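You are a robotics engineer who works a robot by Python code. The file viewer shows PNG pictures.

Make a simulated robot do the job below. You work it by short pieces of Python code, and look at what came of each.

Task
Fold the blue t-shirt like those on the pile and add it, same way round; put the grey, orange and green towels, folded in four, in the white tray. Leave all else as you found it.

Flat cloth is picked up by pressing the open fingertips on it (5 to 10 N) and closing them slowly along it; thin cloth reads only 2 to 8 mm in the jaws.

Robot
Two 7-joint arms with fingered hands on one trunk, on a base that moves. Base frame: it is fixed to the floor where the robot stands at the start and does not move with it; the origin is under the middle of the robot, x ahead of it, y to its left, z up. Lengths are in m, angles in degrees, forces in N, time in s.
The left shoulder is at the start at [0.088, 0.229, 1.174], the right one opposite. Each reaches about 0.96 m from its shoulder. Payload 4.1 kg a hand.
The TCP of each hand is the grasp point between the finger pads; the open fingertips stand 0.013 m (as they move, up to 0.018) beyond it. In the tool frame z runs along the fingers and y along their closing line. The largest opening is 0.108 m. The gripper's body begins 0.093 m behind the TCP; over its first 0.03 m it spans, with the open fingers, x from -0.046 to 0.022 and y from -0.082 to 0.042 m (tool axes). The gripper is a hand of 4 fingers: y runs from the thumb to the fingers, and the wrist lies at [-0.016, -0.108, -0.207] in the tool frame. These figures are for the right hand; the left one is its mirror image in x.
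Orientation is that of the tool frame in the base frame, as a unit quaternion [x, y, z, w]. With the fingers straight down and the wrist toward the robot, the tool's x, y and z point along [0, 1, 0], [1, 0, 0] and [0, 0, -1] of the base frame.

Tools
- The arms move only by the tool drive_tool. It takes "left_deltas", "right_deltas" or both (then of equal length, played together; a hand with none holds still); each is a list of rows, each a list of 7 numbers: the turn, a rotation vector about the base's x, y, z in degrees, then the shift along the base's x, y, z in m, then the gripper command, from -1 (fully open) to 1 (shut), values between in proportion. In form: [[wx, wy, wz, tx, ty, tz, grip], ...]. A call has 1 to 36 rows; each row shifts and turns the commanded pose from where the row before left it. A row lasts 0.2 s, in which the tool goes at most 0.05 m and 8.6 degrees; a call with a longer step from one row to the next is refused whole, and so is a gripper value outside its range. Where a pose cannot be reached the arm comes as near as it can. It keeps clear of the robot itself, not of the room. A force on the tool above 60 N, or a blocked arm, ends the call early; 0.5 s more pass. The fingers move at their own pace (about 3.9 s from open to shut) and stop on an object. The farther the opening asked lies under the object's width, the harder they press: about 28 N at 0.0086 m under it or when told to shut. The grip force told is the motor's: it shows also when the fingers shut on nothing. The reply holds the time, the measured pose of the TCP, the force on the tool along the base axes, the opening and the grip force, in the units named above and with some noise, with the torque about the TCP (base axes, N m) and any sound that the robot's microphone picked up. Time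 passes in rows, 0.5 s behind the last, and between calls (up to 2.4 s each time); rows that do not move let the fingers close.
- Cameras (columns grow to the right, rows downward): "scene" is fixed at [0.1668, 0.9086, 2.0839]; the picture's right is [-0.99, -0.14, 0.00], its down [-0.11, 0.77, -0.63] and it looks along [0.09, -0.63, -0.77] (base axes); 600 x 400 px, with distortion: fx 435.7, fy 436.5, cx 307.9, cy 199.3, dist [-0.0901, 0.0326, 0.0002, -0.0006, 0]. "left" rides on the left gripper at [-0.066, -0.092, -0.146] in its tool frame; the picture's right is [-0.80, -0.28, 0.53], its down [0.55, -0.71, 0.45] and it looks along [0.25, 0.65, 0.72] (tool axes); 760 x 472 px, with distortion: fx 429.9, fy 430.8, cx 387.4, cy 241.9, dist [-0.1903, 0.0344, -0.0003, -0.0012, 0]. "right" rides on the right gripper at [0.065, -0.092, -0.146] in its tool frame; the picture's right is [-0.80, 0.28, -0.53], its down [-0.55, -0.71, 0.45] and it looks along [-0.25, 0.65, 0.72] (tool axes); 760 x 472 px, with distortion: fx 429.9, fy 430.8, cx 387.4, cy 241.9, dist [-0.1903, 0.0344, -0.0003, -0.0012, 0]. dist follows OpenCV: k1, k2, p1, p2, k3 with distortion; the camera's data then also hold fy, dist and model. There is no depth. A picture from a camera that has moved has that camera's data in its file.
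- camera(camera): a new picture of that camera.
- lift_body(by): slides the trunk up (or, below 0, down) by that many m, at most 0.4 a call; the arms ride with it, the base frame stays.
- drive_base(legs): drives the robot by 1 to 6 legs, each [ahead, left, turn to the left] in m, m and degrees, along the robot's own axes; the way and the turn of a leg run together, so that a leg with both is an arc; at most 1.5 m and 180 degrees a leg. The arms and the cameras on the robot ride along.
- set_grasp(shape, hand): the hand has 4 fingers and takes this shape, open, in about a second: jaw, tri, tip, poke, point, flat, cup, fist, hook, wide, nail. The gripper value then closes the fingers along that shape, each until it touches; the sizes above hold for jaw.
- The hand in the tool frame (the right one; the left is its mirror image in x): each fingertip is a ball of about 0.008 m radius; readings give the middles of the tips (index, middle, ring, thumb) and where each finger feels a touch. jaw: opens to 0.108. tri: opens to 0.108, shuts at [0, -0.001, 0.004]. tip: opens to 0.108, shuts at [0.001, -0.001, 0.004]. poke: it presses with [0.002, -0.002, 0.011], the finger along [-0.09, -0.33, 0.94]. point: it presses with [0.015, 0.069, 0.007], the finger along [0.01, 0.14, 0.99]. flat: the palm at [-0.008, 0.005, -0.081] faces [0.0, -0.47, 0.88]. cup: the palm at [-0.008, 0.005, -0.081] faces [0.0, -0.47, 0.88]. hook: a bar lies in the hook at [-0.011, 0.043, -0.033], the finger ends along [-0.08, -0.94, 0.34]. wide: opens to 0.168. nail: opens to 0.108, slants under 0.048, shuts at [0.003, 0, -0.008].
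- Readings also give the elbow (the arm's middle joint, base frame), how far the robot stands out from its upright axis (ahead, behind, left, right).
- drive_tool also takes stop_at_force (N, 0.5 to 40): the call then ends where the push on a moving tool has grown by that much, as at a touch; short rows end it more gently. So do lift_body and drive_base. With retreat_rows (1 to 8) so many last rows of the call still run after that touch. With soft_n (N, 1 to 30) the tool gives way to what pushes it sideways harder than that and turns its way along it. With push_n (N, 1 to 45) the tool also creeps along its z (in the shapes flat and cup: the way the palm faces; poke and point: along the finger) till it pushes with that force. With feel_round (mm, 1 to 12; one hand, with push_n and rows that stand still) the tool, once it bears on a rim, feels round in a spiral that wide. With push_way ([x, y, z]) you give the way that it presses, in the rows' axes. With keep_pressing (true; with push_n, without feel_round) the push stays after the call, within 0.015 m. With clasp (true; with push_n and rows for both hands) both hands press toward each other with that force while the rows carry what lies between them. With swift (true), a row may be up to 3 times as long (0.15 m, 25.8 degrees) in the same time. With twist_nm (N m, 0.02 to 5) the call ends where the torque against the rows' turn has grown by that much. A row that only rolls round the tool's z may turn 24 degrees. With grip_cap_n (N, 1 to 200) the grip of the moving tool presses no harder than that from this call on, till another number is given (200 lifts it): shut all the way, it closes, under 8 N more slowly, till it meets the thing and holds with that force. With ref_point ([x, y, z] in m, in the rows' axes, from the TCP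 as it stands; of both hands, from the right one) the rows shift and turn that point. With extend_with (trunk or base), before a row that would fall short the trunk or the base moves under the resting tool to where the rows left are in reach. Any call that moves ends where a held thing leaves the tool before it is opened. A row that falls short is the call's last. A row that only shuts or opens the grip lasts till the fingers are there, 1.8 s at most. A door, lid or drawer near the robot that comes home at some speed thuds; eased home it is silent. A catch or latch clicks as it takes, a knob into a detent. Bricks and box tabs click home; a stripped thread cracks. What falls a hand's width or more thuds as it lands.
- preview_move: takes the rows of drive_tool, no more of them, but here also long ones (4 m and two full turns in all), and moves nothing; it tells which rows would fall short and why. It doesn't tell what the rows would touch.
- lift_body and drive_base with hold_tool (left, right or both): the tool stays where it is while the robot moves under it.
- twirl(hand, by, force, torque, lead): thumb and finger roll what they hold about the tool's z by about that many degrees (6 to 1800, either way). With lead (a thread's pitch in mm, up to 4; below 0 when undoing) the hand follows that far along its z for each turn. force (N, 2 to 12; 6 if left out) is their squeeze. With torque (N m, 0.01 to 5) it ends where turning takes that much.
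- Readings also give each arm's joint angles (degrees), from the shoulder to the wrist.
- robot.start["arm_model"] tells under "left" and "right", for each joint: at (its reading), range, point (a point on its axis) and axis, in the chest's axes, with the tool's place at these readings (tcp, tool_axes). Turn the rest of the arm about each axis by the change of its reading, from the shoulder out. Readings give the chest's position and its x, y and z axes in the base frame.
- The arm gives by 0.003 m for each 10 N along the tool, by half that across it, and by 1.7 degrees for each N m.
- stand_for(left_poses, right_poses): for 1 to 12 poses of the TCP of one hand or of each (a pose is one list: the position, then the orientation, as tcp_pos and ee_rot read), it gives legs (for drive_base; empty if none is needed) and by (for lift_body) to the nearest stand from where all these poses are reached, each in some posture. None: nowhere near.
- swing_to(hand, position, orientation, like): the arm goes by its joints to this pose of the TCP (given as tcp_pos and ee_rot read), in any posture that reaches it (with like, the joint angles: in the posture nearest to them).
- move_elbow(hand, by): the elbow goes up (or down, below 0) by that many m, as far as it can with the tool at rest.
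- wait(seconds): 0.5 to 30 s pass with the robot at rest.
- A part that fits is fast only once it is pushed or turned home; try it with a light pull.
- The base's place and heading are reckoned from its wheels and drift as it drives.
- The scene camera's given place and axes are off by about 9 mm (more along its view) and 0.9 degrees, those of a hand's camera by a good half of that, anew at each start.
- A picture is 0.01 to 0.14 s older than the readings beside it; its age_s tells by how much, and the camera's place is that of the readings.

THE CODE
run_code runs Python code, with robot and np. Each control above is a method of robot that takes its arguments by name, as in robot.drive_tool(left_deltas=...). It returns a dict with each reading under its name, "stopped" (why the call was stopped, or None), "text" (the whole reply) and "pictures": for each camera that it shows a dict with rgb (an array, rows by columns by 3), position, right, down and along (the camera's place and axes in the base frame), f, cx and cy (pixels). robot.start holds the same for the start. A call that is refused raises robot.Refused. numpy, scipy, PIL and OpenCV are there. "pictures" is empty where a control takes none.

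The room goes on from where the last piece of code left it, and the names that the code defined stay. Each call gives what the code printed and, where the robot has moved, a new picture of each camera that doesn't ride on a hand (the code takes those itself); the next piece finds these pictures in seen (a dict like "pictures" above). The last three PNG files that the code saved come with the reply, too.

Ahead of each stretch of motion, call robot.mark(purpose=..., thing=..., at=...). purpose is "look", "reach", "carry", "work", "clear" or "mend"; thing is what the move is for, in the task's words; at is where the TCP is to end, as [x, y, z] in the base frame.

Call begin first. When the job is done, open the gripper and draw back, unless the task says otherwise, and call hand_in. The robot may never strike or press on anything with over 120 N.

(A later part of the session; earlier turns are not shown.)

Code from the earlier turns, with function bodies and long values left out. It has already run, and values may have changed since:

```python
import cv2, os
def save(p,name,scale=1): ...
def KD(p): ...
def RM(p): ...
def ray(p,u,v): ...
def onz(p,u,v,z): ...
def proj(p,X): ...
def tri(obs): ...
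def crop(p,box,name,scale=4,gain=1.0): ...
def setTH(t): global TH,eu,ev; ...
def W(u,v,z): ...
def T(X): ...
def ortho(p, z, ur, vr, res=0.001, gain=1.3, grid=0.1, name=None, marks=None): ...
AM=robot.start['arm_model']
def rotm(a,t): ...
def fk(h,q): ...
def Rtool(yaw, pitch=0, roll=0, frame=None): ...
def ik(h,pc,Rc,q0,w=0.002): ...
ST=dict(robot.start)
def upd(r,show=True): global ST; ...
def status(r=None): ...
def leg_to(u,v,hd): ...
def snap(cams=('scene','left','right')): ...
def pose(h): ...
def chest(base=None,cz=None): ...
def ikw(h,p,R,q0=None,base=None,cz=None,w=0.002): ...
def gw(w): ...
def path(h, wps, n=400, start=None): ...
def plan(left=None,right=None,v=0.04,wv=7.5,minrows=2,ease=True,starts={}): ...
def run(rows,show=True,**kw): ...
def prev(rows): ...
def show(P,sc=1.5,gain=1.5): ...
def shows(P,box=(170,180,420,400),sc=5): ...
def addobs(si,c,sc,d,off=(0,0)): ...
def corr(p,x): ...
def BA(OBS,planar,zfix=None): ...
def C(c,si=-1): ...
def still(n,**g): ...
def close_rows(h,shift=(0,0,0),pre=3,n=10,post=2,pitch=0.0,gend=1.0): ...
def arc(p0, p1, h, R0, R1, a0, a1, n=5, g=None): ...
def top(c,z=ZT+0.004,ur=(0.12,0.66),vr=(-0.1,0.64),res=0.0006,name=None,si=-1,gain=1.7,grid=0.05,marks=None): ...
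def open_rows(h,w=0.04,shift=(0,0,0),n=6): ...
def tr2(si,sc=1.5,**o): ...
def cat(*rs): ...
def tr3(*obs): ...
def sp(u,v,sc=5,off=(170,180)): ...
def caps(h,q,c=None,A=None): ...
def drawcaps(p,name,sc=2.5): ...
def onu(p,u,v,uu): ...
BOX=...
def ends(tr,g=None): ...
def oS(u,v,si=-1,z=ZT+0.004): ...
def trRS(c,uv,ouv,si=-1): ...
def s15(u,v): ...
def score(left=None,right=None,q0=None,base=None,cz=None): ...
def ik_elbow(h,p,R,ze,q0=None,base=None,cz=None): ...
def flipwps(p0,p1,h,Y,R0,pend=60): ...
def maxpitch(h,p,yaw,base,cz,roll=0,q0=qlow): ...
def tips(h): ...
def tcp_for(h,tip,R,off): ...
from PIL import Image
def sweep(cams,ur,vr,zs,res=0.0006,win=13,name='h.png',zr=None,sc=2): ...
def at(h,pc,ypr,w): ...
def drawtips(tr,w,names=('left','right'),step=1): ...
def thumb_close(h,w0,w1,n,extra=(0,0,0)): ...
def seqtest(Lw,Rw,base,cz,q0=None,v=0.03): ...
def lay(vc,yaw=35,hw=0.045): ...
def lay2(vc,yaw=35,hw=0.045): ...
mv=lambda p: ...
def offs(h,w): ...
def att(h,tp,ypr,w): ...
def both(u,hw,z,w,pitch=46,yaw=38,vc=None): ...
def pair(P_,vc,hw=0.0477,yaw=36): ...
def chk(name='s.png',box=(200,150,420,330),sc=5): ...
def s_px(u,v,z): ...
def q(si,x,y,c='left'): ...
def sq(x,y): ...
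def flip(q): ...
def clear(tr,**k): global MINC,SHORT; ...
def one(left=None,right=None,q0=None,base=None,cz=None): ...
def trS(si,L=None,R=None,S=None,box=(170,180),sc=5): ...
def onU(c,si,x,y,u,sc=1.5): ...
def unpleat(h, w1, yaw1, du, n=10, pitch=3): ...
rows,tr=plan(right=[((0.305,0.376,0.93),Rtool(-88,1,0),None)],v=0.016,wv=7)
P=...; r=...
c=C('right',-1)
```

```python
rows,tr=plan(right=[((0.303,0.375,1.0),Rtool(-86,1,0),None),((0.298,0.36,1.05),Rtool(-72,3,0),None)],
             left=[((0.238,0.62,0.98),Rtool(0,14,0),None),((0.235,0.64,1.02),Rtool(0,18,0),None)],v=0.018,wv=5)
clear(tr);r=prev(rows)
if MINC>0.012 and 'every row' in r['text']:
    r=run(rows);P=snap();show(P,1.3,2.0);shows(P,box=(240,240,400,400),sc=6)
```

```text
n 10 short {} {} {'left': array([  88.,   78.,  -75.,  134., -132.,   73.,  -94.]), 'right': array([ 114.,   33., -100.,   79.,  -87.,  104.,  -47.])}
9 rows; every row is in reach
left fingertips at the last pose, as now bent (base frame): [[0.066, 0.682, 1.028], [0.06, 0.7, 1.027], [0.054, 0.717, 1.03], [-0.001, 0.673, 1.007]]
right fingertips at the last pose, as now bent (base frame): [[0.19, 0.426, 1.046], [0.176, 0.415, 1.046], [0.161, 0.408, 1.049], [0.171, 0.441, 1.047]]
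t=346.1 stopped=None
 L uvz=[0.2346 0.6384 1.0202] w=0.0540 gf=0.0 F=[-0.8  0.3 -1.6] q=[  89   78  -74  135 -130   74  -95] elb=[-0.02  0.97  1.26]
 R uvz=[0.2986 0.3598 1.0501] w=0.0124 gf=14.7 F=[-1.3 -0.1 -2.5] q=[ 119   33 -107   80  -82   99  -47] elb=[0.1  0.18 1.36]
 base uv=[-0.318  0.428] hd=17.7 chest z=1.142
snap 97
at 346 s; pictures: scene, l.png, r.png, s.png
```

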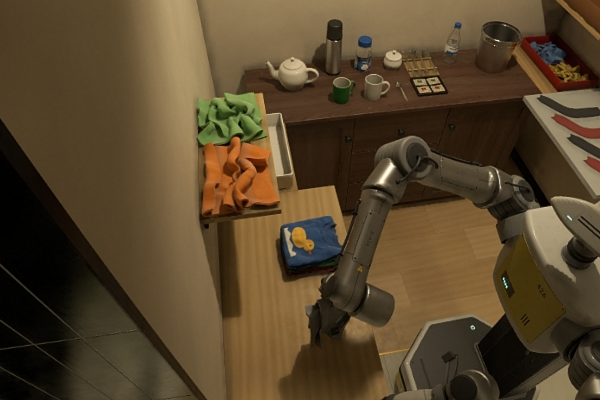

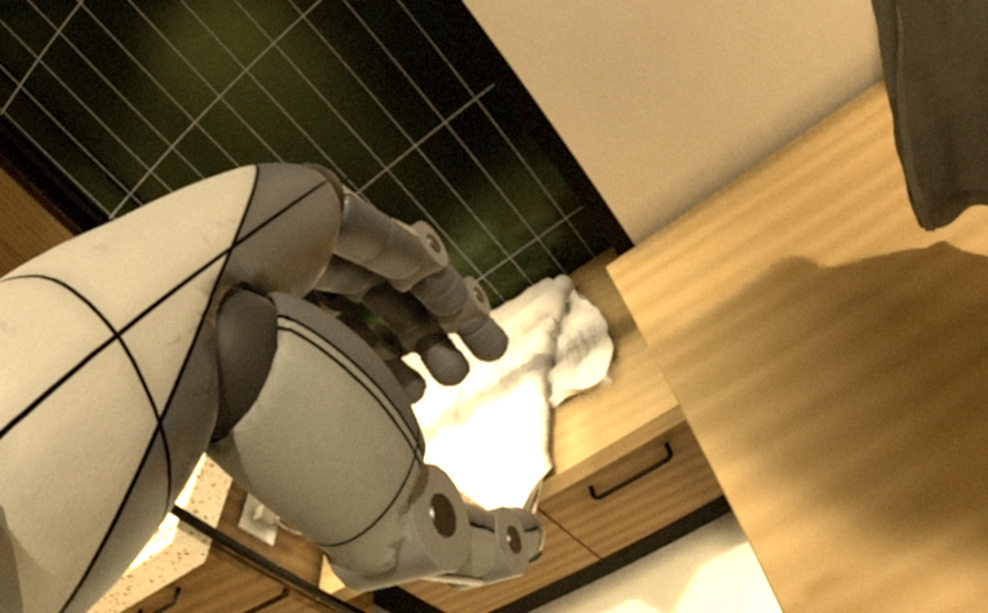

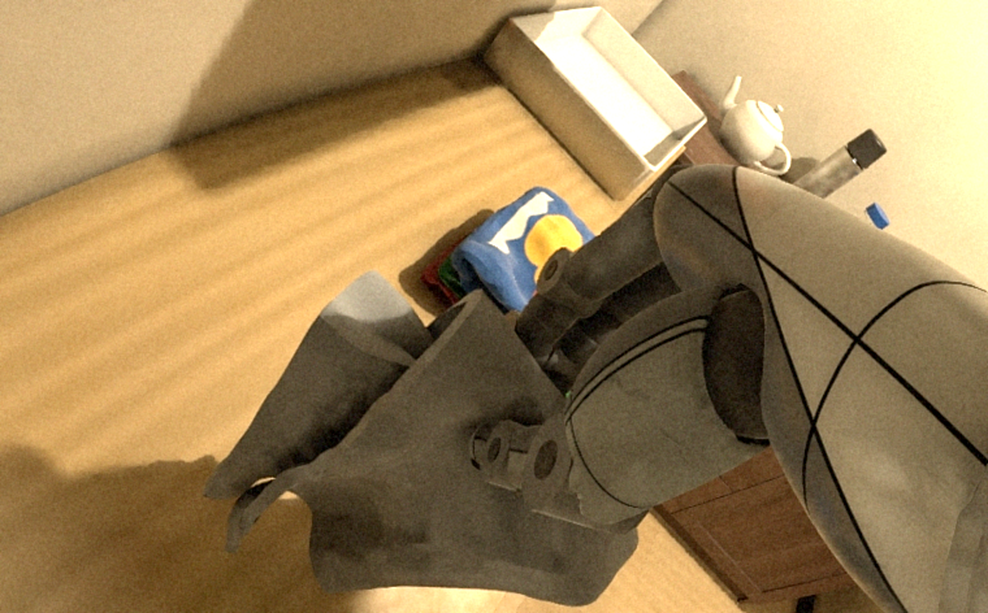

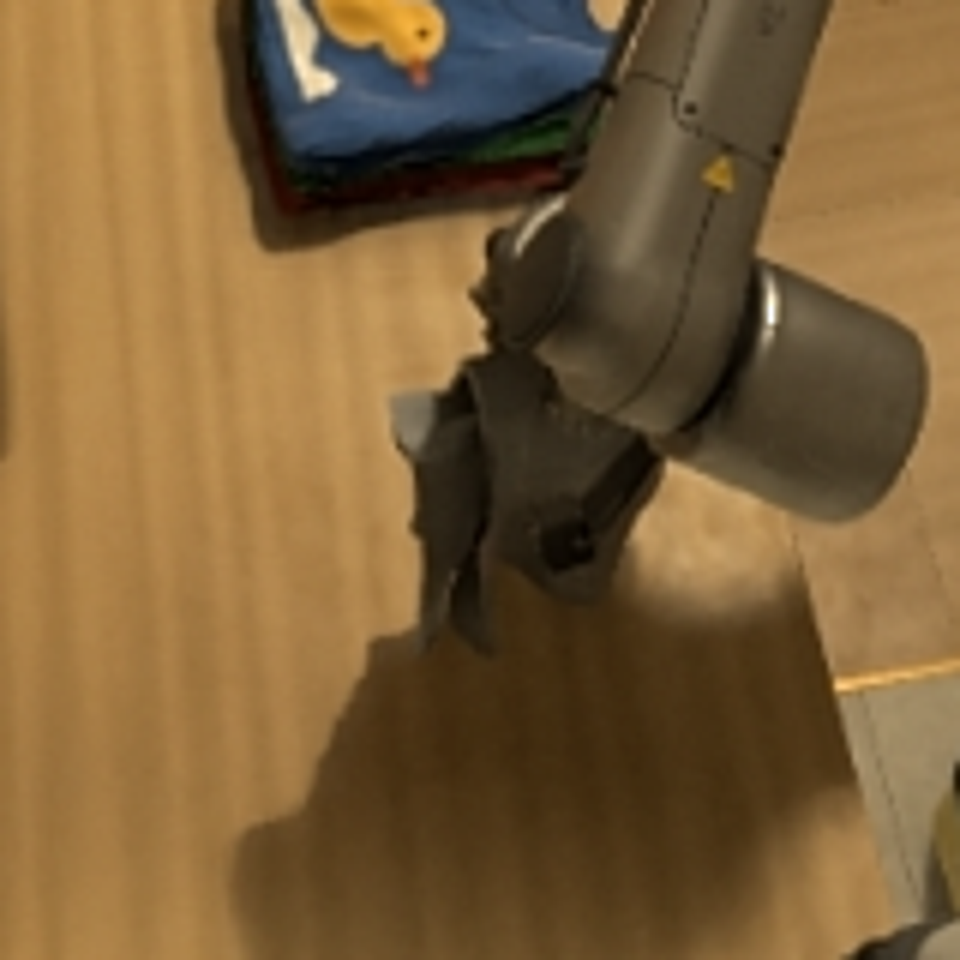

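```python
print(ST['stands out'])
BOX['trayB']=([0.585,-0.575,0.81],[0.595,-0.233,0.889])
QRn=np.array([40,55,-42,110,-145,70,-125.])
seqB=[((0.29,-0.33,1.10),Rtool(0,25,0),None),((0.30,-0.46,1.10),Rtool(0,35,0),None),((0.43,-0.485,1.10),Rtool(0,50,0),None),((0.50,-0.46,1.03),Rtool(0,58,0),None),((0.52,-0.36,1.015),Rtool(0,58,0),None),((0.52,-0.325,0.995),Rtool(0,52,0),None),((0.47,-0.325,0.94),Rtool(0,38,0),None),((0.42,-0.325,0.89),Rtool(0,22,0),None),((0.39,-0.325,0.862),Rtool(0,10,0),None)]
for b in((-0.32,-0.1),(-0.28,-0.1),(-0.32,-0.18),(-0.36,-0.18),(-0.28,-0.2)):
  for cz in(1.145,1.25):
    print(b,cz,end=' ');seqtest(None,seqB,(b[0],b[1],17.6),cz,q0={'right':QRn})
```

```text
[0.67, 0.29, 0.61, 0.32]
(-0.32, -0.1) 1.145 n 27 short {'right': ((0.002), (2.4), 19)} {('right', 'shelf'): ((0.023), 'palm', 16), ('right', 'towels'): ((0.042), 'palm', 16), ('right', 'trayF'): ((0.048), 'palm', 26), ('right', 'side'): ((0.023), 'elbow', 13), ('right', 'mugs'): ((0.001), 'elbow', 7)} {'right': array([  15.,   43.,   11.,  110., -152.,   84., -156.])}
(-0.32, -0.1) 1.25 n 27 short {'right': ((0.003), (3.7), 19)} {('right', 'shelf'): ((0.023), 'palm', 16), ('right', 'towels'): ((0.042), 'palm', 16), ('right', 'trayF'): ((0.048), 'palm', 26)} {'right': array([   8.,   36.,    9.,  104., -159.,   70., -160.])}
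(-0.28, -0.1) 1.145 n 27 short {'right': ((0.002), (2.3), 19)} {('right', 'shelf'): ((0.023), 'palm', 16), ('right', 'towels'): ((0.042), 'palm', 16), ('right', 'trayF'): ((0.048), 'palm', 26), ('right', 'side'): ((0.007), 'elbow', 14), ('right', 'mugs'): ((-0.008), 'elbow', 7)} {'right': array([  10.,   44.,   12.,  118., -152.,   86., -153.])}
(-0.28, -0.1) 1.25 n 27 short {'right': ((0.004), (3.8), 19)} {('right', 'shelf'): ((0.023), 'palm', 16), ('right', 'towels'): ((0.042), 'palm', 16), ('right', 'trayF'): ((0.048), 'palm', 26), ('right', 'mugs'): ((0.055), 'elbow', 12)} {'right': array([   4.,   43.,    3.,  111., -157.,   70., -149.])}
(-0.32, -0.18) 1.145 n 27 short {'right': ((0.008), (8.3), 19)} {('right', 'shelf'): ((0.023), 'palm', 17), ('right', 'towels'): ((0.043), 'palm', 16), ('right', 'trayF'): ((0.048), 'palm', 26), ('right', 'side'): ((-0.019), 'elbow', 14), ('right', 'mugs'): ((-0.037), 'elbow', 12)} {'right': array([ 116.,   56., -146.,  109., -145.,   41.,  -49.])}
(-0.32, -0.18) 1.25 n 27 short {'right': ((0.009), (9.3), 19)} {('right', 'shelf'): ((0.024), 'palm', 17), ('right', 'towels'): ((0.044), 'palm', 17), ('right', 'trayF'): ((0.048), 'palm', 26), ('right', 'side'): ((0.054), 'elbow', 13), ('right', 'mugs'): ((0.013), 'upper', 11)} {'right': array([  71.,   68.,  -96.,  104., -152.,   55.,  -79.])}
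(-0.36, -0.18) 1.145 n 27 short {'right': ((0.007), (8.0), 19)} {('right', 'shelf'): ((0.023), 'palm', 17), ('right', 'towels'): ((0.043), 'palm', 16), ('right', 'trayF'): ((0.048), 'palm', 26), ('right', 'side'): ((-0.003), 'elbow', 14), ('right', 'mugs'): ((-0.021), 'elbow', 12)} {'right': array([  82.,   74.,  -95.,  101., -136.,   53.,  -93.])}
(-0.36, -0.18) 1.25 n 27 short {'right': ((0.008), (8.8), 19)} {('right', 'shelf'): ((0.024), 'palm', 17), ('right', 'towels'): ((0.044), 'palm', 17), ('right', 'trayF'): ((0.048), 'palm', 26), ('right', 'mugs'): ((0.025), 'elbow', 10)} {'right': array([  96.,   54., -134.,   95., -151.,   41.,  -52.])}
(-0.28, -0.2) 1.145 n 27 short {'right': ((0.01), (10.0), 19)} {('right', 'shelf'): ((0.023), 'palm', 17), ('right', 'towels'): ((0.043), 'palm', 17), ('right', 'trayF'): ((0.048), 'palm', 26), ('right', 'side'): ((-0.041), 'elbow', 14), ('right', 'mugs'): ((-0.06), 'elbow', 12)} {'right': array([ 117.,   53., -146.,  117., -146.,   47.,  -43.])}
(-0.28, -0.2) 1.25 n 27 short {'right': ((0.016), (5.3), 3)} {('right', 'shelf'): ((0.024), 'palm', 17), ('right', 'towels'): ((0.043), 'palm', 17), ('right', 'trayF'): ((0.048), 'palm', 26), ('right', 'side'): ((0.035), 'elbow', 13), ('right', 'mugs'): ((-0.014), 'elbow', 7)} {'right': array([  97.,   53., -134.,  111., -156.,   55.,  -44.])}
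at 346 s; pictures: none, as the robot has not moved
```

```python
print(AM['right']['range'])
seqB=[((0.29,-0.33,1.10),Rtool(0,25,0),None),((0.30,-0.46,1.10),Rtool(0,35,0),None),((0.43,-0.485,1.10),Rtool(0,46,0),None),((0.50,-0.46,1.02),Rtool(0,52,0),None),((0.525,-0.36,1.005),Rtool(0,52,0),None),((0.525,-0.325,0.99),Rtool(0,48,0),None),((0.475,-0.325,0.94),Rtool(0,36,0),None),((0.425,-0.325,0.89),Rtool(0,22,0),None),((0.39,-0.325,0.862),Rtool(0,10,0),None)]
for b in((-0.32,-0.05),(-0.32,0.02),(-0.28,0.02),(-0.28,0.08)):
  for cz in(1.145,1.22):
    print(b,cz,end=' ');seqtest(None,seqB,(b[0],b[1],17.6),cz,q0={'right':QRn})
```

```text
[[-66.0, 170.0], [-23.0, 147.0], [-147.0, 147.0], [2.0, 144.0], [-164.0, 164.0], [-115.0, 115.0], [-172.0, 172.0]]
(-0.32, -0.05) 1.145 n 27 short {} {('right', 'shelf'): ((0.027), 'palm', 17), ('right', 'wall'): ((0.057), 'fing', 18), ('right', 'towels'): ((0.046), 'palm', 16), ('right', 'trayF'): ((0.048), 'palm', 26), ('right', 'side'): ((0.055), 'elbow', 7), ('right', 'mugs'): ((0.033), 'elbow', 6)} {'right': array([  11.,   42.,   19.,  108., -149.,   82., -164.])}
(-0.32, -0.05) 1.22 n 27 short {} {('right', 'shelf'): ((0.027), 'palm', 17), ('right', 'wall'): ((0.057), 'fing', 18), ('right', 'towels'): ((0.046), 'palm', 16), ('right', 'trayF'): ((0.048), 'palm', 26)} {'right': array([   7.,   35.,   18.,  104., -154.,   73., -168.])}
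(-0.32, 0.02) 1.145 n 27 short {} {('right', 'shelf'): ((0.027), 'palm', 17), ('right', 'wall'): ((0.057), 'fing', 18), ('right', 'towels'): ((0.046), 'palm', 16), ('right', 'trayF'): ((0.048), 'palm', 26)} {'right': array([   4.,   55.,   18.,  102., -138.,   71., -162.])}
(-0.32, 0.02) 1.22 n 27 short {} {('right', 'shelf'): ((0.027), 'palm', 17), ('right', 'wall'): ((0.057), 'fing', 18), ('right', 'towels'): ((0.046), 'palm', 16), ('right', 'trayF'): ((0.048), 'palm', 26)} {'right': array([   2.,   47.,   17.,   98., -143.,   63., -167.])}
(-0.28, 0.02) 1.145 n 27 short {} {('right', 'shelf'): ((0.027), 'palm', 17), ('right', 'wall'): ((0.057), 'fing', 18), ('right', 'towels'): ((0.046), 'palm', 16), ('right', 'trayF'): ((0.048), 'palm', 26)} {'right': array([  -2.,   53.,   22.,  109., -138.,   73., -161.])}
(-0.28, 0.02) 1.22 n 27 short {} {('right', 'shelf'): ((0.027), 'palm', 17), ('right', 'wall'): ((0.057), 'fing', 18), ('right', 'towels'): ((0.046), 'palm', 16), ('right', 'trayF'): ((0.048), 'palm', 26)} {'right': array([  -4.,   45.,   20.,  105., -143.,   66., -167.])}
(-0.28, 0.08) 1.145 n 27 short {'right': ((0.003), (2.2), 9)} {('right', 'shelf'): ((0.027), 'palm', 17), ('right', 'wall'): ((0.057), 'fing', 18), ('right', 'towels'): ((0.046), 'palm', 16), ('right', 'trayF'): ((0.048), 'palm', 26)} {'right': array([ -10.,   66.,   20.,  102., -127.,   59., -160.])}
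(-0.28, 0.08) 1.22 n 27 short {} {('right', 'shelf'): ((0.027), 'palm', 17), ('right', 'wall'): ((0.057), 'fing', 18), ('right', 'towels'): ((0.046), 'palm', 16), ('right', 'trayF'): ((0.048), 'palm', 26)} {'right': array([ -10.,   56.,   18.,   98., -133.,   55., -166.])}
at 346 s; pictures: none, as the robot has not moved
```

```python
def tri(obs):
    A=np.zeros((3,3));b=np.zeros(3);rs=[]
    for c,si,x,y in obs:
        o,d=ray(C(c,si),x,y);d=d/np.linalg.norm(d);M=np.eye(3)-np.outer(d,d);A+=M;b+=M@o;rs.append((o,d))
    X=np.linalg.solve(A,b);return T(X).round(3),[round(float(np.linalg.norm(np.cross(X-o,d))),4) for o,d in rs]
print(tri([('left',-1,930/1.3,230/1.3),('right',-1,232/1.3,548/1.3)]))
print(tri([('left',-1,930/1.3,230/1.3),('right',-1,207/1.3,495/1.3)]))
print(tri([('left',-1,930/1.3,230/1.3),('scene',-1,240+425/6,240+650/6)]))
print(tri([('right',-1,207/1.3,495/1.3),('scene',-1,240+425/6,240+650/6)]))
print(tri([('right',-1,232/1.3,548/1.3),('scene',-1,240+490/6,240+655/6)]))
print(tri([('right',-1,322/1.3,585/1.3),('scene',-1,240+600/6,240+600/6)]))
print(tri([('right',-1,320/1.3,315/1.3),('scene',-1,240+400/6,240+445/6)]))
```

```text
(array([0.332, 0.417, 0.885]), [0.0023, 0.0023])
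(array([0.362, 0.399, 0.853]), [0.0001, 0.0001])
(array([0.36 , 0.401, 0.856]), [0.0001, 0.0001])
(array([0.361, 0.401, 0.859]), [0.001, 0.001])
(array([0.331, 0.41 , 0.861]), [0.0002, 0.0002])
(array([0.269, 0.372, 0.801]), [0.0036, 0.0036])
(array([0.367, 0.372, 1.031]), [0.0012, 0.0012])
at 346 s; pictures: none, as the robot has not moved
```

```python
robot.mark(purpose='carry',thing='grey towel',at=list(W(0.30,-0.25,1.115)))
r=robot.lift_body(by=0.065);upd(r)
rows,tr=plan(right=[((0.29,0.27,1.118),Rtool(-35,12,0),None),((0.28,0.18,1.118),Rtool(0,24,0),None)],v=0.03,wv=6)
clear(tr);r=prev(rows)
if MINC>0.02 and 'every row' in r['text']:
    r=run(rows)
    if not r['stopped']:
        leg=leg_to(-0.30,0.0,17.6);print(leg)
        one(base=(-0.30,0.0,17.6),right=((0.298,-0.248,1.118),(0,24,0)))
        P=snap();show(P,1.3,1.8)
```

```text
t=347.7 stopped=None
 L uvz=[0.235  0.6389 1.0844] w=0.0540 gf=0.0 F=[-1.4 -1.9 -0.6] q=[  89   79  -74  135 -130   74  -95] elb=[-0.02  0.97  1.33]
 R uvz=[0.2988 0.3602 1.1134] w=0.0124 gf=15.3 F=[ 0.2  1.4 -3. ] q=[ 120   32 -107   80  -81   99  -47] elb=[0.1  0.18 1.43]
 base uv=[-0.318  0.428] hd=17.7 chest z=1.206
n 16 short {} {} {'right': array([ 124.,   80., -118.,  129., -137.,   54.,  -83.])}
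15 rows; every row is in reach
right fingertips at the last pose, as now bent (base frame): [[0.223, 0.269, 1.121], [0.229, 0.25, 1.121], [0.23, 0.232, 1.124], [0.205, 0.254, 1.114]]
t=352.3 stopped=None
 L uvz=[0.2348 0.6379 1.0854] w=0.0540 gf=0.0 F=[-1.  -0.8 -0.8] q=[  89   79  -74  135 -130   74  -95] elb=[-0.02  0.97  1.33]
 R uvz=[0.28   0.18   1.1195] w=0.0113 gf=15.4 F=[-0.3  0.5 -1.4] q=[ 124   81 -116  130 -137   55  -83] elb=[-0.06 -0.09  1.43]
 base uv=[-0.318  0.428] hd=17.7 chest z=1.208
[0.017476931645968537, -0.4280603788656396, -0.09999999999999787]
n 1 short {} {('right', 'shelf'): ((0.05), 'fing', 0)} {'right': array([ 122.,  113., -115.,  138., -134.,   62., -101.])}
snap 98
at 353 s; pictures: scene, l.png, r.png
```

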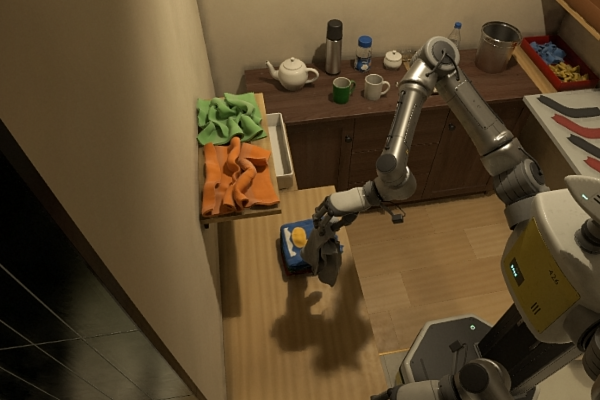

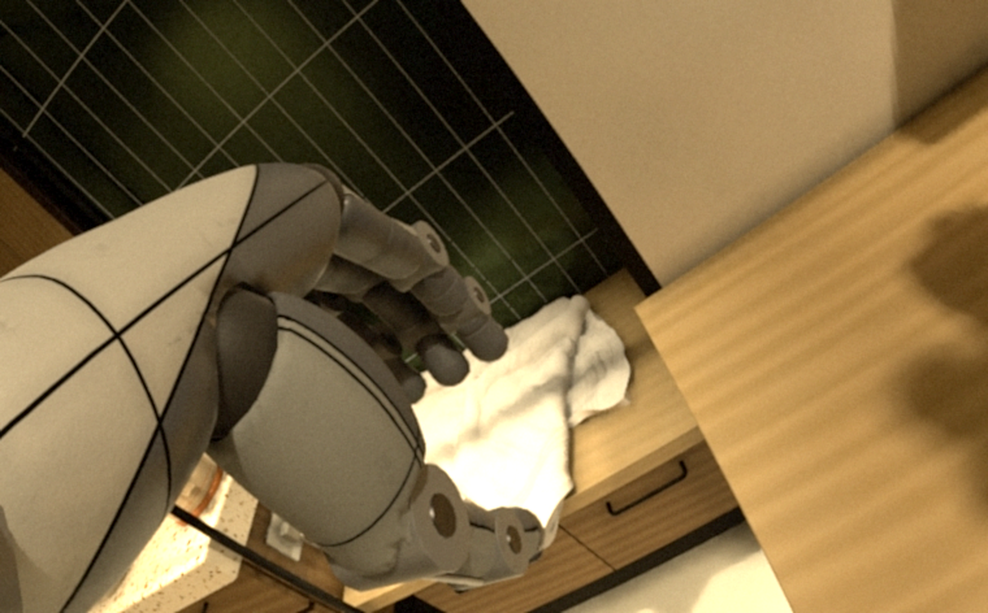

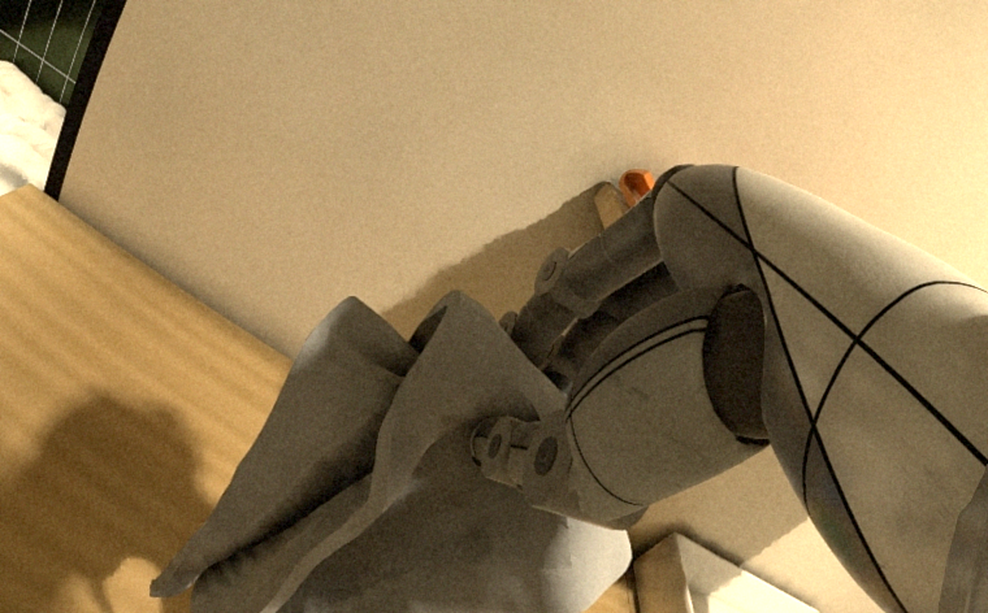

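```python
seqB=[((0.298,-0.248,1.118),Rtool(0,24,0),None),((0.305,-0.44,1.11),Rtool(0,35,0),None),((0.43,-0.485,1.10),Rtool(0,46,0),None),((0.50,-0.46,1.02),Rtool(0,52,0),None),((0.525,-0.36,1.005),Rtool(0,52,0),None),((0.525,-0.325,0.99),Rtool(0,48,0),None),((0.475,-0.325,0.94),Rtool(0,36,0),None),((0.425,-0.325,0.89),Rtool(0,22,0),None),((0.39,-0.325,0.862),Rtool(0,10,0),None)]
seqtest(None,seqB,(-0.30,0.0,17.6),1.208)
if MINC>0.015:
    r=robot.drive_base(legs=[leg_to(-0.30,0.0,17.6)]);upd(r)
    P=snap();show(P,1.3,1.8);shows(P,box=(190,80,400,260),sc=5)
```

```text
n 29 short {'right': ((0.038), (14.7), 15)} {('right', 'shelf'): ((0.027), 'palm', 19), ('right', 'wall'): ((0.058), 'fing', 20), ('right', 'towels'): ((0.046), 'palm', 18), ('right', 'trayF'): ((0.048), 'palm', 28)} {'right': array([  -0.,   59.,    7.,  103., -141.,   60., -151.])}
t=358.3 stopped=None
 L uvz=[0.2515 0.2141 1.0854] w=0.0540 gf=0.1 F=[-0.2  0.5 -1.5] q=[  89   79  -74  135 -130   74  -95] elb=[-0.    0.54  1.33]
 R uvz=[ 0.2994 -0.2437  1.1191] w=0.0112 gf=14.6 F=[-0.1  0.2 -1.8] q=[ 123   81 -116  130 -137   55  -83] elb=[-0.04 -0.51  1.43]
 base uv=[-0.3    0.003] hd=18.2 chest z=1.208
snap 99
at 358 s; pictures: scene, l.png, r.png, s.png
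```

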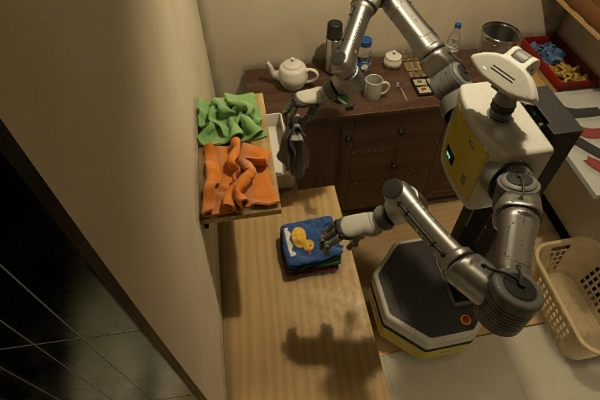

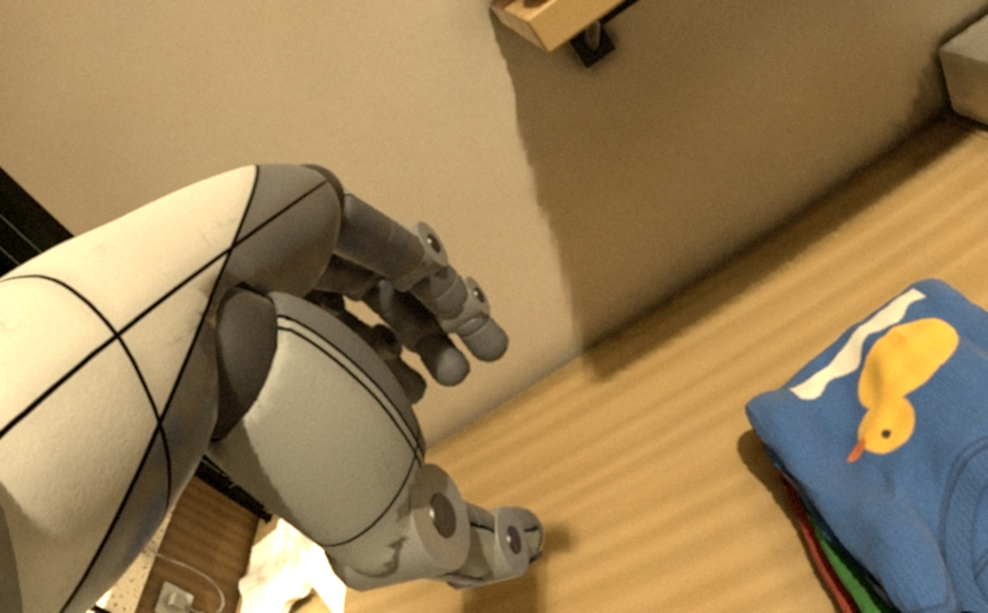

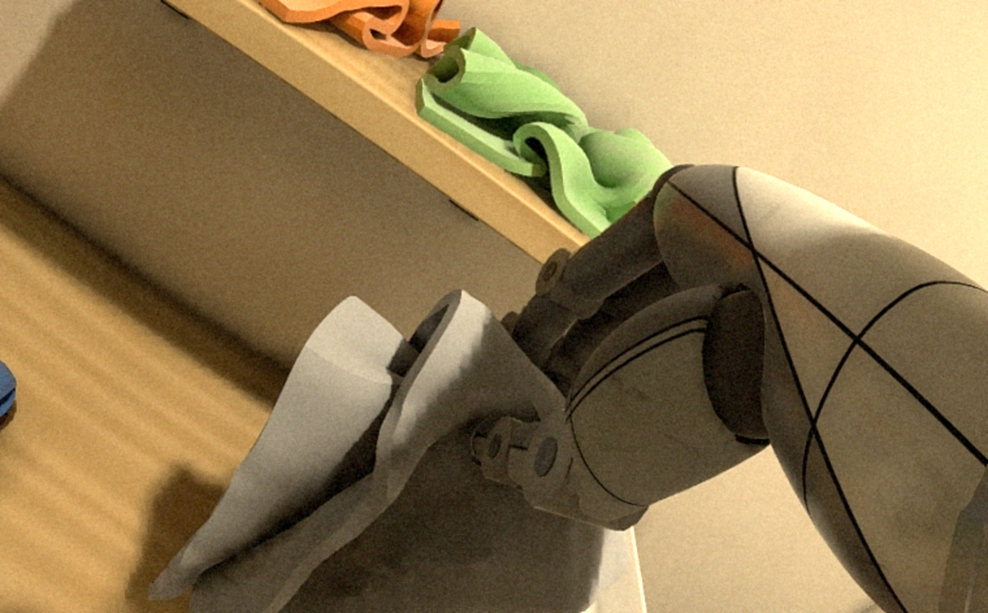

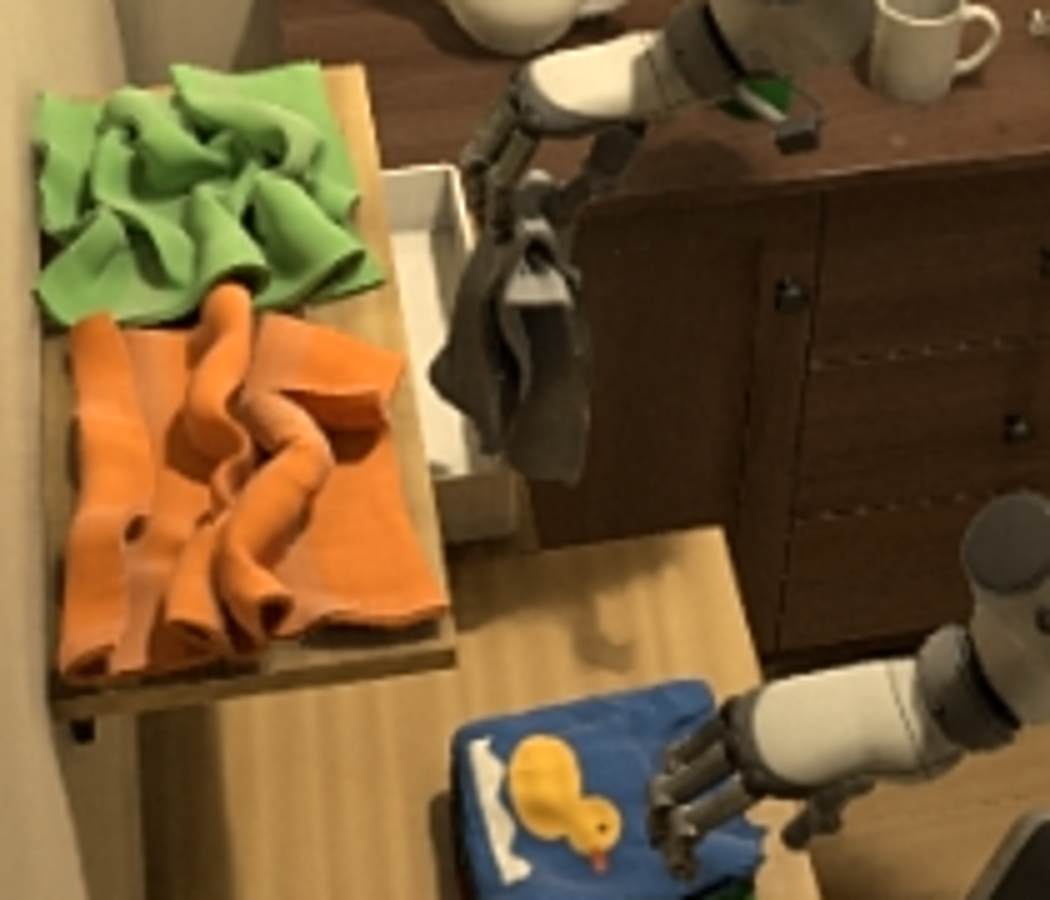

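```python
def drawbox(c,si,names,name,sc=1.5,gain=1.8):
    p=C(c,si);a=np.clip(255*((np.asarray(p['rgb'])/255.)*gain)**0.85,0,255).astype(np.uint8)
    im=cv2.resize(a,None,fx=sc,fy=sc,interpolation=cv2.INTER_CUBIC)
    for nm in names:
        lo,hi=BOX[nm] if isinstance(nm,str) else nm
        for ax in range(3):
            o=[i for i in range(3) if i!=ax]
            for a_ in(0,1):
                for b_ in(0,1):
                    pts=[]
                    for t in np.linspace(0,1,40):
                        X=np.zeros(3);X[ax]=lo[ax]+(hi[ax]-lo[ax])*t;X[o[0]]=(lo,hi)[a_][o[0]];X[o[1]]=(lo,hi)[b_][o[1]]
                        Xc=RM(p)@(W(*X)-np.array(p['position']))
                        if Xc[2]>0.02 and (Xc[0]**2+Xc[1]**2)/Xc[2]**2<2:
                            x,y=np.ravel(proj(p,W(*X)))[:2];cv2.circle(im,(int((x+.5)*sc),int((y+.5)*sc)),1,(255,0,255),-1)
    Image.fromarray(im).save(name)
TRAY=([0.31,-0.575,0.815],[0.595,-0.235,0.888]);SHELF=([0.393,-0.39,1.137],[0.612,0.119,1.157])
drawbox('left',-1,[TRAY,SHELF,'pile'],'l.png');drawbox('right',-1,[TRAY,SHELF],'r.png')
rows,tr=plan(right=seqB[1:],v=0.03,wv=6);r=prev(rows)
```

```text
29 rows; every row is in reach
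right fingertips at the last pose, as now bent (base frame): [[0.481, -0.179, 0.86], [0.487, -0.197, 0.86], [0.487, -0.216, 0.862], [0.462, -0.194, 0.858]]
at 361 s; pictures: scene, l.png, r.png
```

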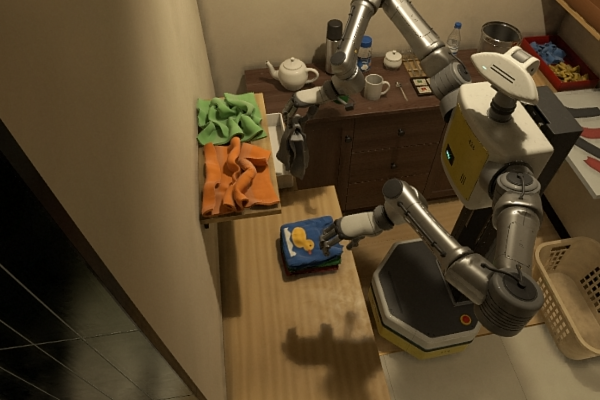

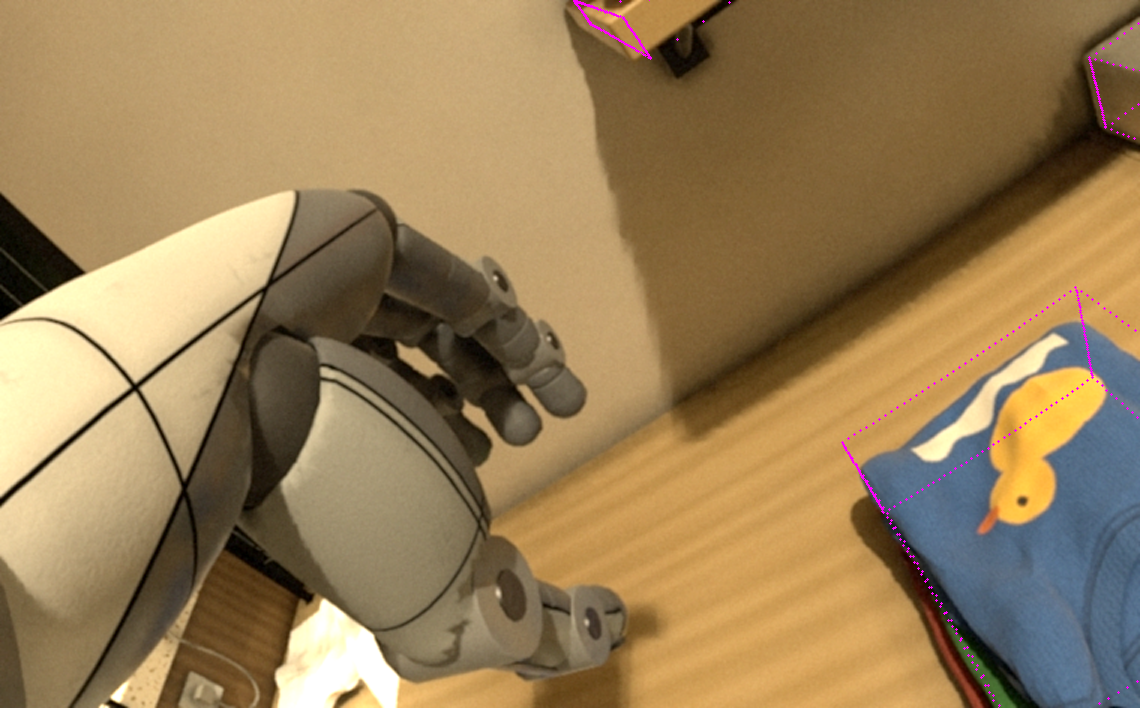

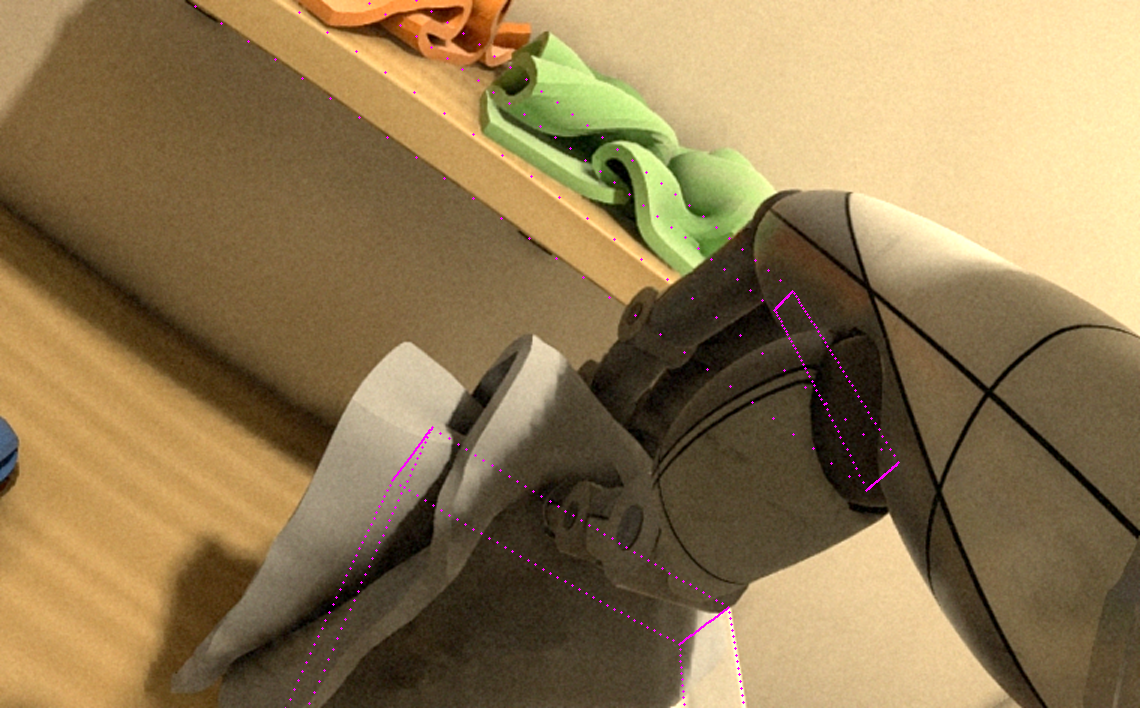

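```python
robot.mark(purpose='carry',thing='grey towel',at=list(W(0.39,-0.325,0.862)))
rows,tr=plan(right=[((0.305,-0.42,1.118),Rtool(0,33,0),None),((0.385,-0.475,1.112),Rtool(0,42,0),None),((0.425,-0.475,1.06),Rtool(0,48,0),None),((0.45,-0.465,1.022),Rtool(0,51,0),None)],v=0.025,wv=5)
clear(tr);r=prev(rows)
if MINC>0.015 and 'every row' in r['text']:
    r=run(rows);P=snap();drawbox('right',-1,[TRAY,SHELF],'r.png');shows(P,box=(190,60,400,240),sc=5)
```

```text
n 19 short {} {('right', 'shelf'): ((0.048), 'fing', 0)} {'right': array([  20.,   66.,  -11.,   94., -163.,   19., -129.])}
18 rows; every row is in reach
right fingertips at the last pose, as now bent (base frame): [[0.578, -0.295, 1.03], [0.584, -0.313, 1.03], [0.584, -0.332, 1.028], [0.566, -0.307, 1.014]]
t=365.9 stopped=None
 L uvz=[0.2515 0.2134 1.0855] w=0.0540 gf=0.0 F=[-1.6 -0.5 -2.6] q=[  89   78  -74  135 -131   74  -95] elb=[-0.    0.54  1.33]
 R uvz=[ 0.4505 -0.4647  1.0226] w=0.0110 gf=14.9 F=[ 0.7 -1.  -1.1] q=[  20   67  -11   95 -164   19 -128] elb=[-0.1  -0.58  1.08]
 base uv=[-0.3    0.003] hd=18.2 chest z=1.208
snap 100
at 366 s; pictures: scene, r.png, s.png
```

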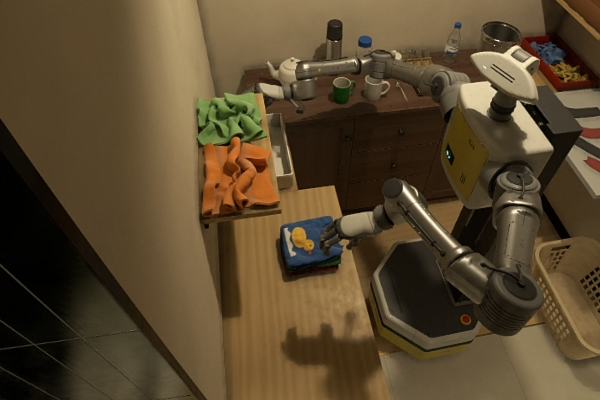

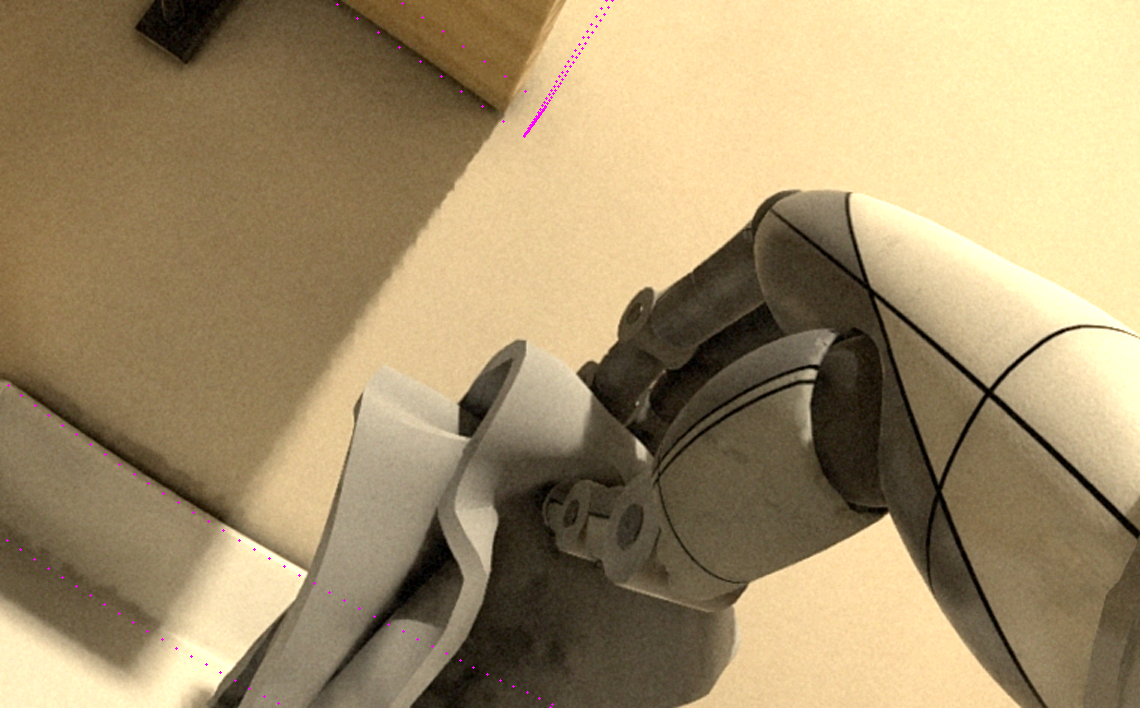

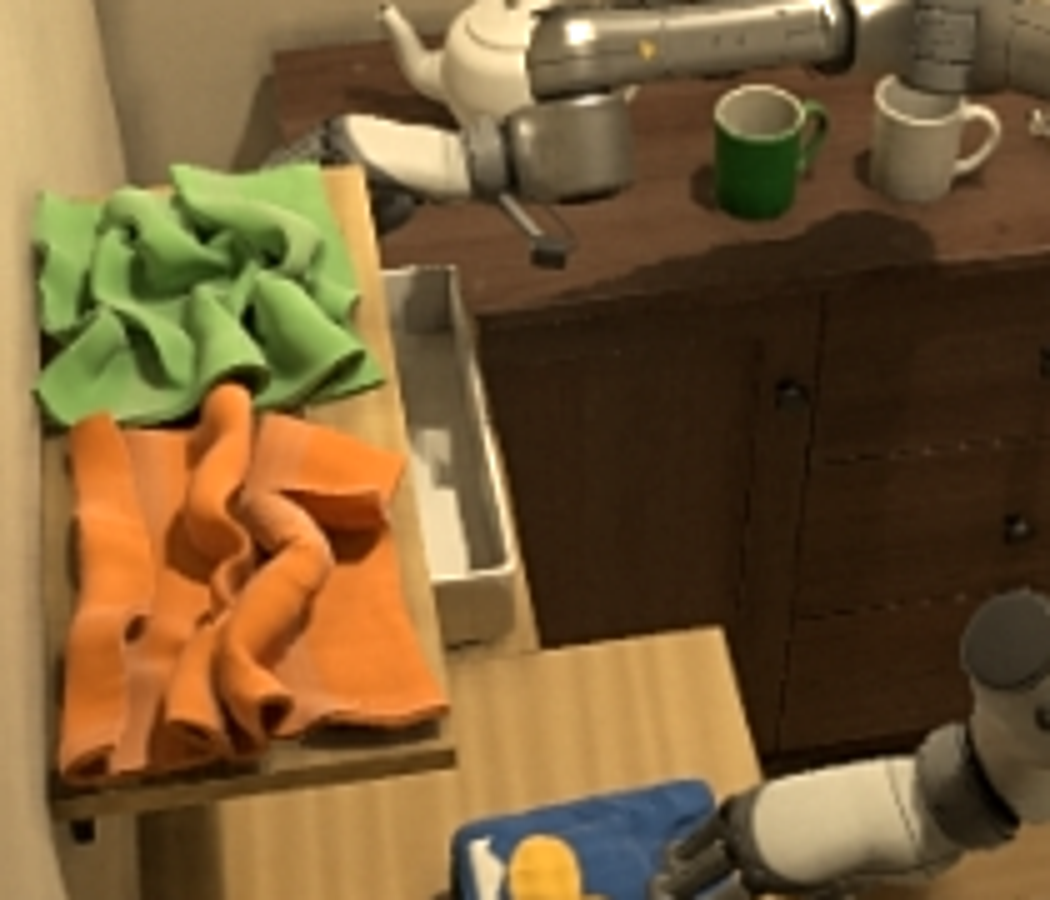

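```python
def onV(c,si,x,y,v,sc=1.5):
    o,d=ray(C(c,si),(x+.5)/sc-.5,(y+.5)/sc-.5);o=T(o);d=T(d);return (o+d*(v-o[1])/d[1]).round(3)
for x,y in((380,368),(358,400),(310,570),(215,700),(250,700),(520,342),(440,520),(470,590),(400,700)):
    print((x,y),[onV('right',-1,x,y,v) for v in(-0.39,-0.40,-0.42)])
print(T(C('right',-1)['position']))
```

```text
(380, 368) [array([ 1.862, -0.39 ,  0.826]), array([ 0.026, -0.4  ,  1.077]), array([-3.647, -0.42 ,  1.579])]
(358, 400) [array([ 1.548, -0.39 ,  0.794]), array([ 0.076, -0.4  ,  1.082]), array([-2.869, -0.42 ,  1.66 ])]
(310, 570) [array([ 0.158, -0.39 ,  1.1  ]), array([ 0.297, -0.4  ,  1.034]), array([ 0.576, -0.42 ,  0.902])]
(215, 700) [array([ 0.104, -0.39 ,  1.177]), array([ 0.306, -0.4  ,  1.021]), array([ 0.709, -0.42 ,  0.709])]
(250, 700) [array([ 0.192, -0.39 ,  1.106]), array([ 0.292, -0.4  ,  1.033]), array([ 0.491, -0.42 ,  0.885])]
(520, 342) [array([ 0.221, -0.39 ,  1.042]), array([ 0.287, -0.4  ,  1.043]), array([ 0.419, -0.42 ,  1.045])]
(440, 520) [array([ 0.235, -0.39 ,  1.055]), array([ 0.285, -0.4  ,  1.041]), array([ 0.383, -0.42 ,  1.012])]
(470, 590) [array([ 0.25 , -0.39 ,  1.053]), array([ 0.282, -0.4  ,  1.041]), array([ 0.347, -0.42 ,  1.017])]
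(400, 700) [array([ 0.251, -0.39 ,  1.059]), array([ 0.282, -0.4  ,  1.04 ]), array([ 0.345, -0.42 ,  1.002])]
[ 0.278  -0.3986  1.0428]
at 366 s; pictures: none, as the robot has not moved
```

```python
BOX['shelf']=([0.393,-0.385,1.137],[0.62,0.119,1.157])
rows,tr=plan(right=[((0.49,-0.40,1.017),Rtool(0,52,0),None),((0.527,-0.335,1.014),Rtool(0,52,0),None),((0.525,-0.322,0.995),Rtool(0,49,0),None),((0.497,-0.322,0.96),Rtool(0,42,0),None),((0.46,-0.322,0.922),Rtool(0,33,0),None),((0.425,-0.322,0.89),Rtool(0,24,0),None)],v=0.016,wv=4)
clear(tr);r=prev(rows)
if MINC>0.011 and 'every row' in r['text']:
    r=run(rows);P=snap();drawbox('right',-1,[TRAY,SHELF],'r.png');shows(P,box=(220,80,380,220),sc=6)
```

```text
n 23 short {} {('right', 'shelf'): ((0.018), 'palm', 8), ('right', 'wall'): ((0.057), 'fing', 11), ('right', 'towels'): ((0.038), 'palm', 8)} {'right': array([  22.,   39.,   -5.,   97., -154.,   54., -161.])}
22 rows; every row is in reach
right fingertips at the last pose, as now bent (base frame): [[0.512, -0.166, 0.891], [0.52, -0.184, 0.892], [0.519, -0.203, 0.892], [0.496, -0.18, 0.885]]
t=373.2 stopped=None
 L uvz=[0.2514 0.2139 1.0855] w=0.0540 gf=0.1 F=[-1.  -1.6 -0.4] q=[  89   78  -74  135 -131   74  -95] elb=[-0.    0.54  1.33]
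 R uvz=[ 0.4245 -0.3227  0.8893] w=0.0081 gf=15.2 F=[0.7 0.5 1.3] q=[  24   48  -14   98 -153   50 -150] elb=[-0.05 -0.5   0.99]
 base uv=[-0.3    0.003] hd=18.2 chest z=1.208
snap 101
at 373 s; pictures: scene, r.png, s.png
```

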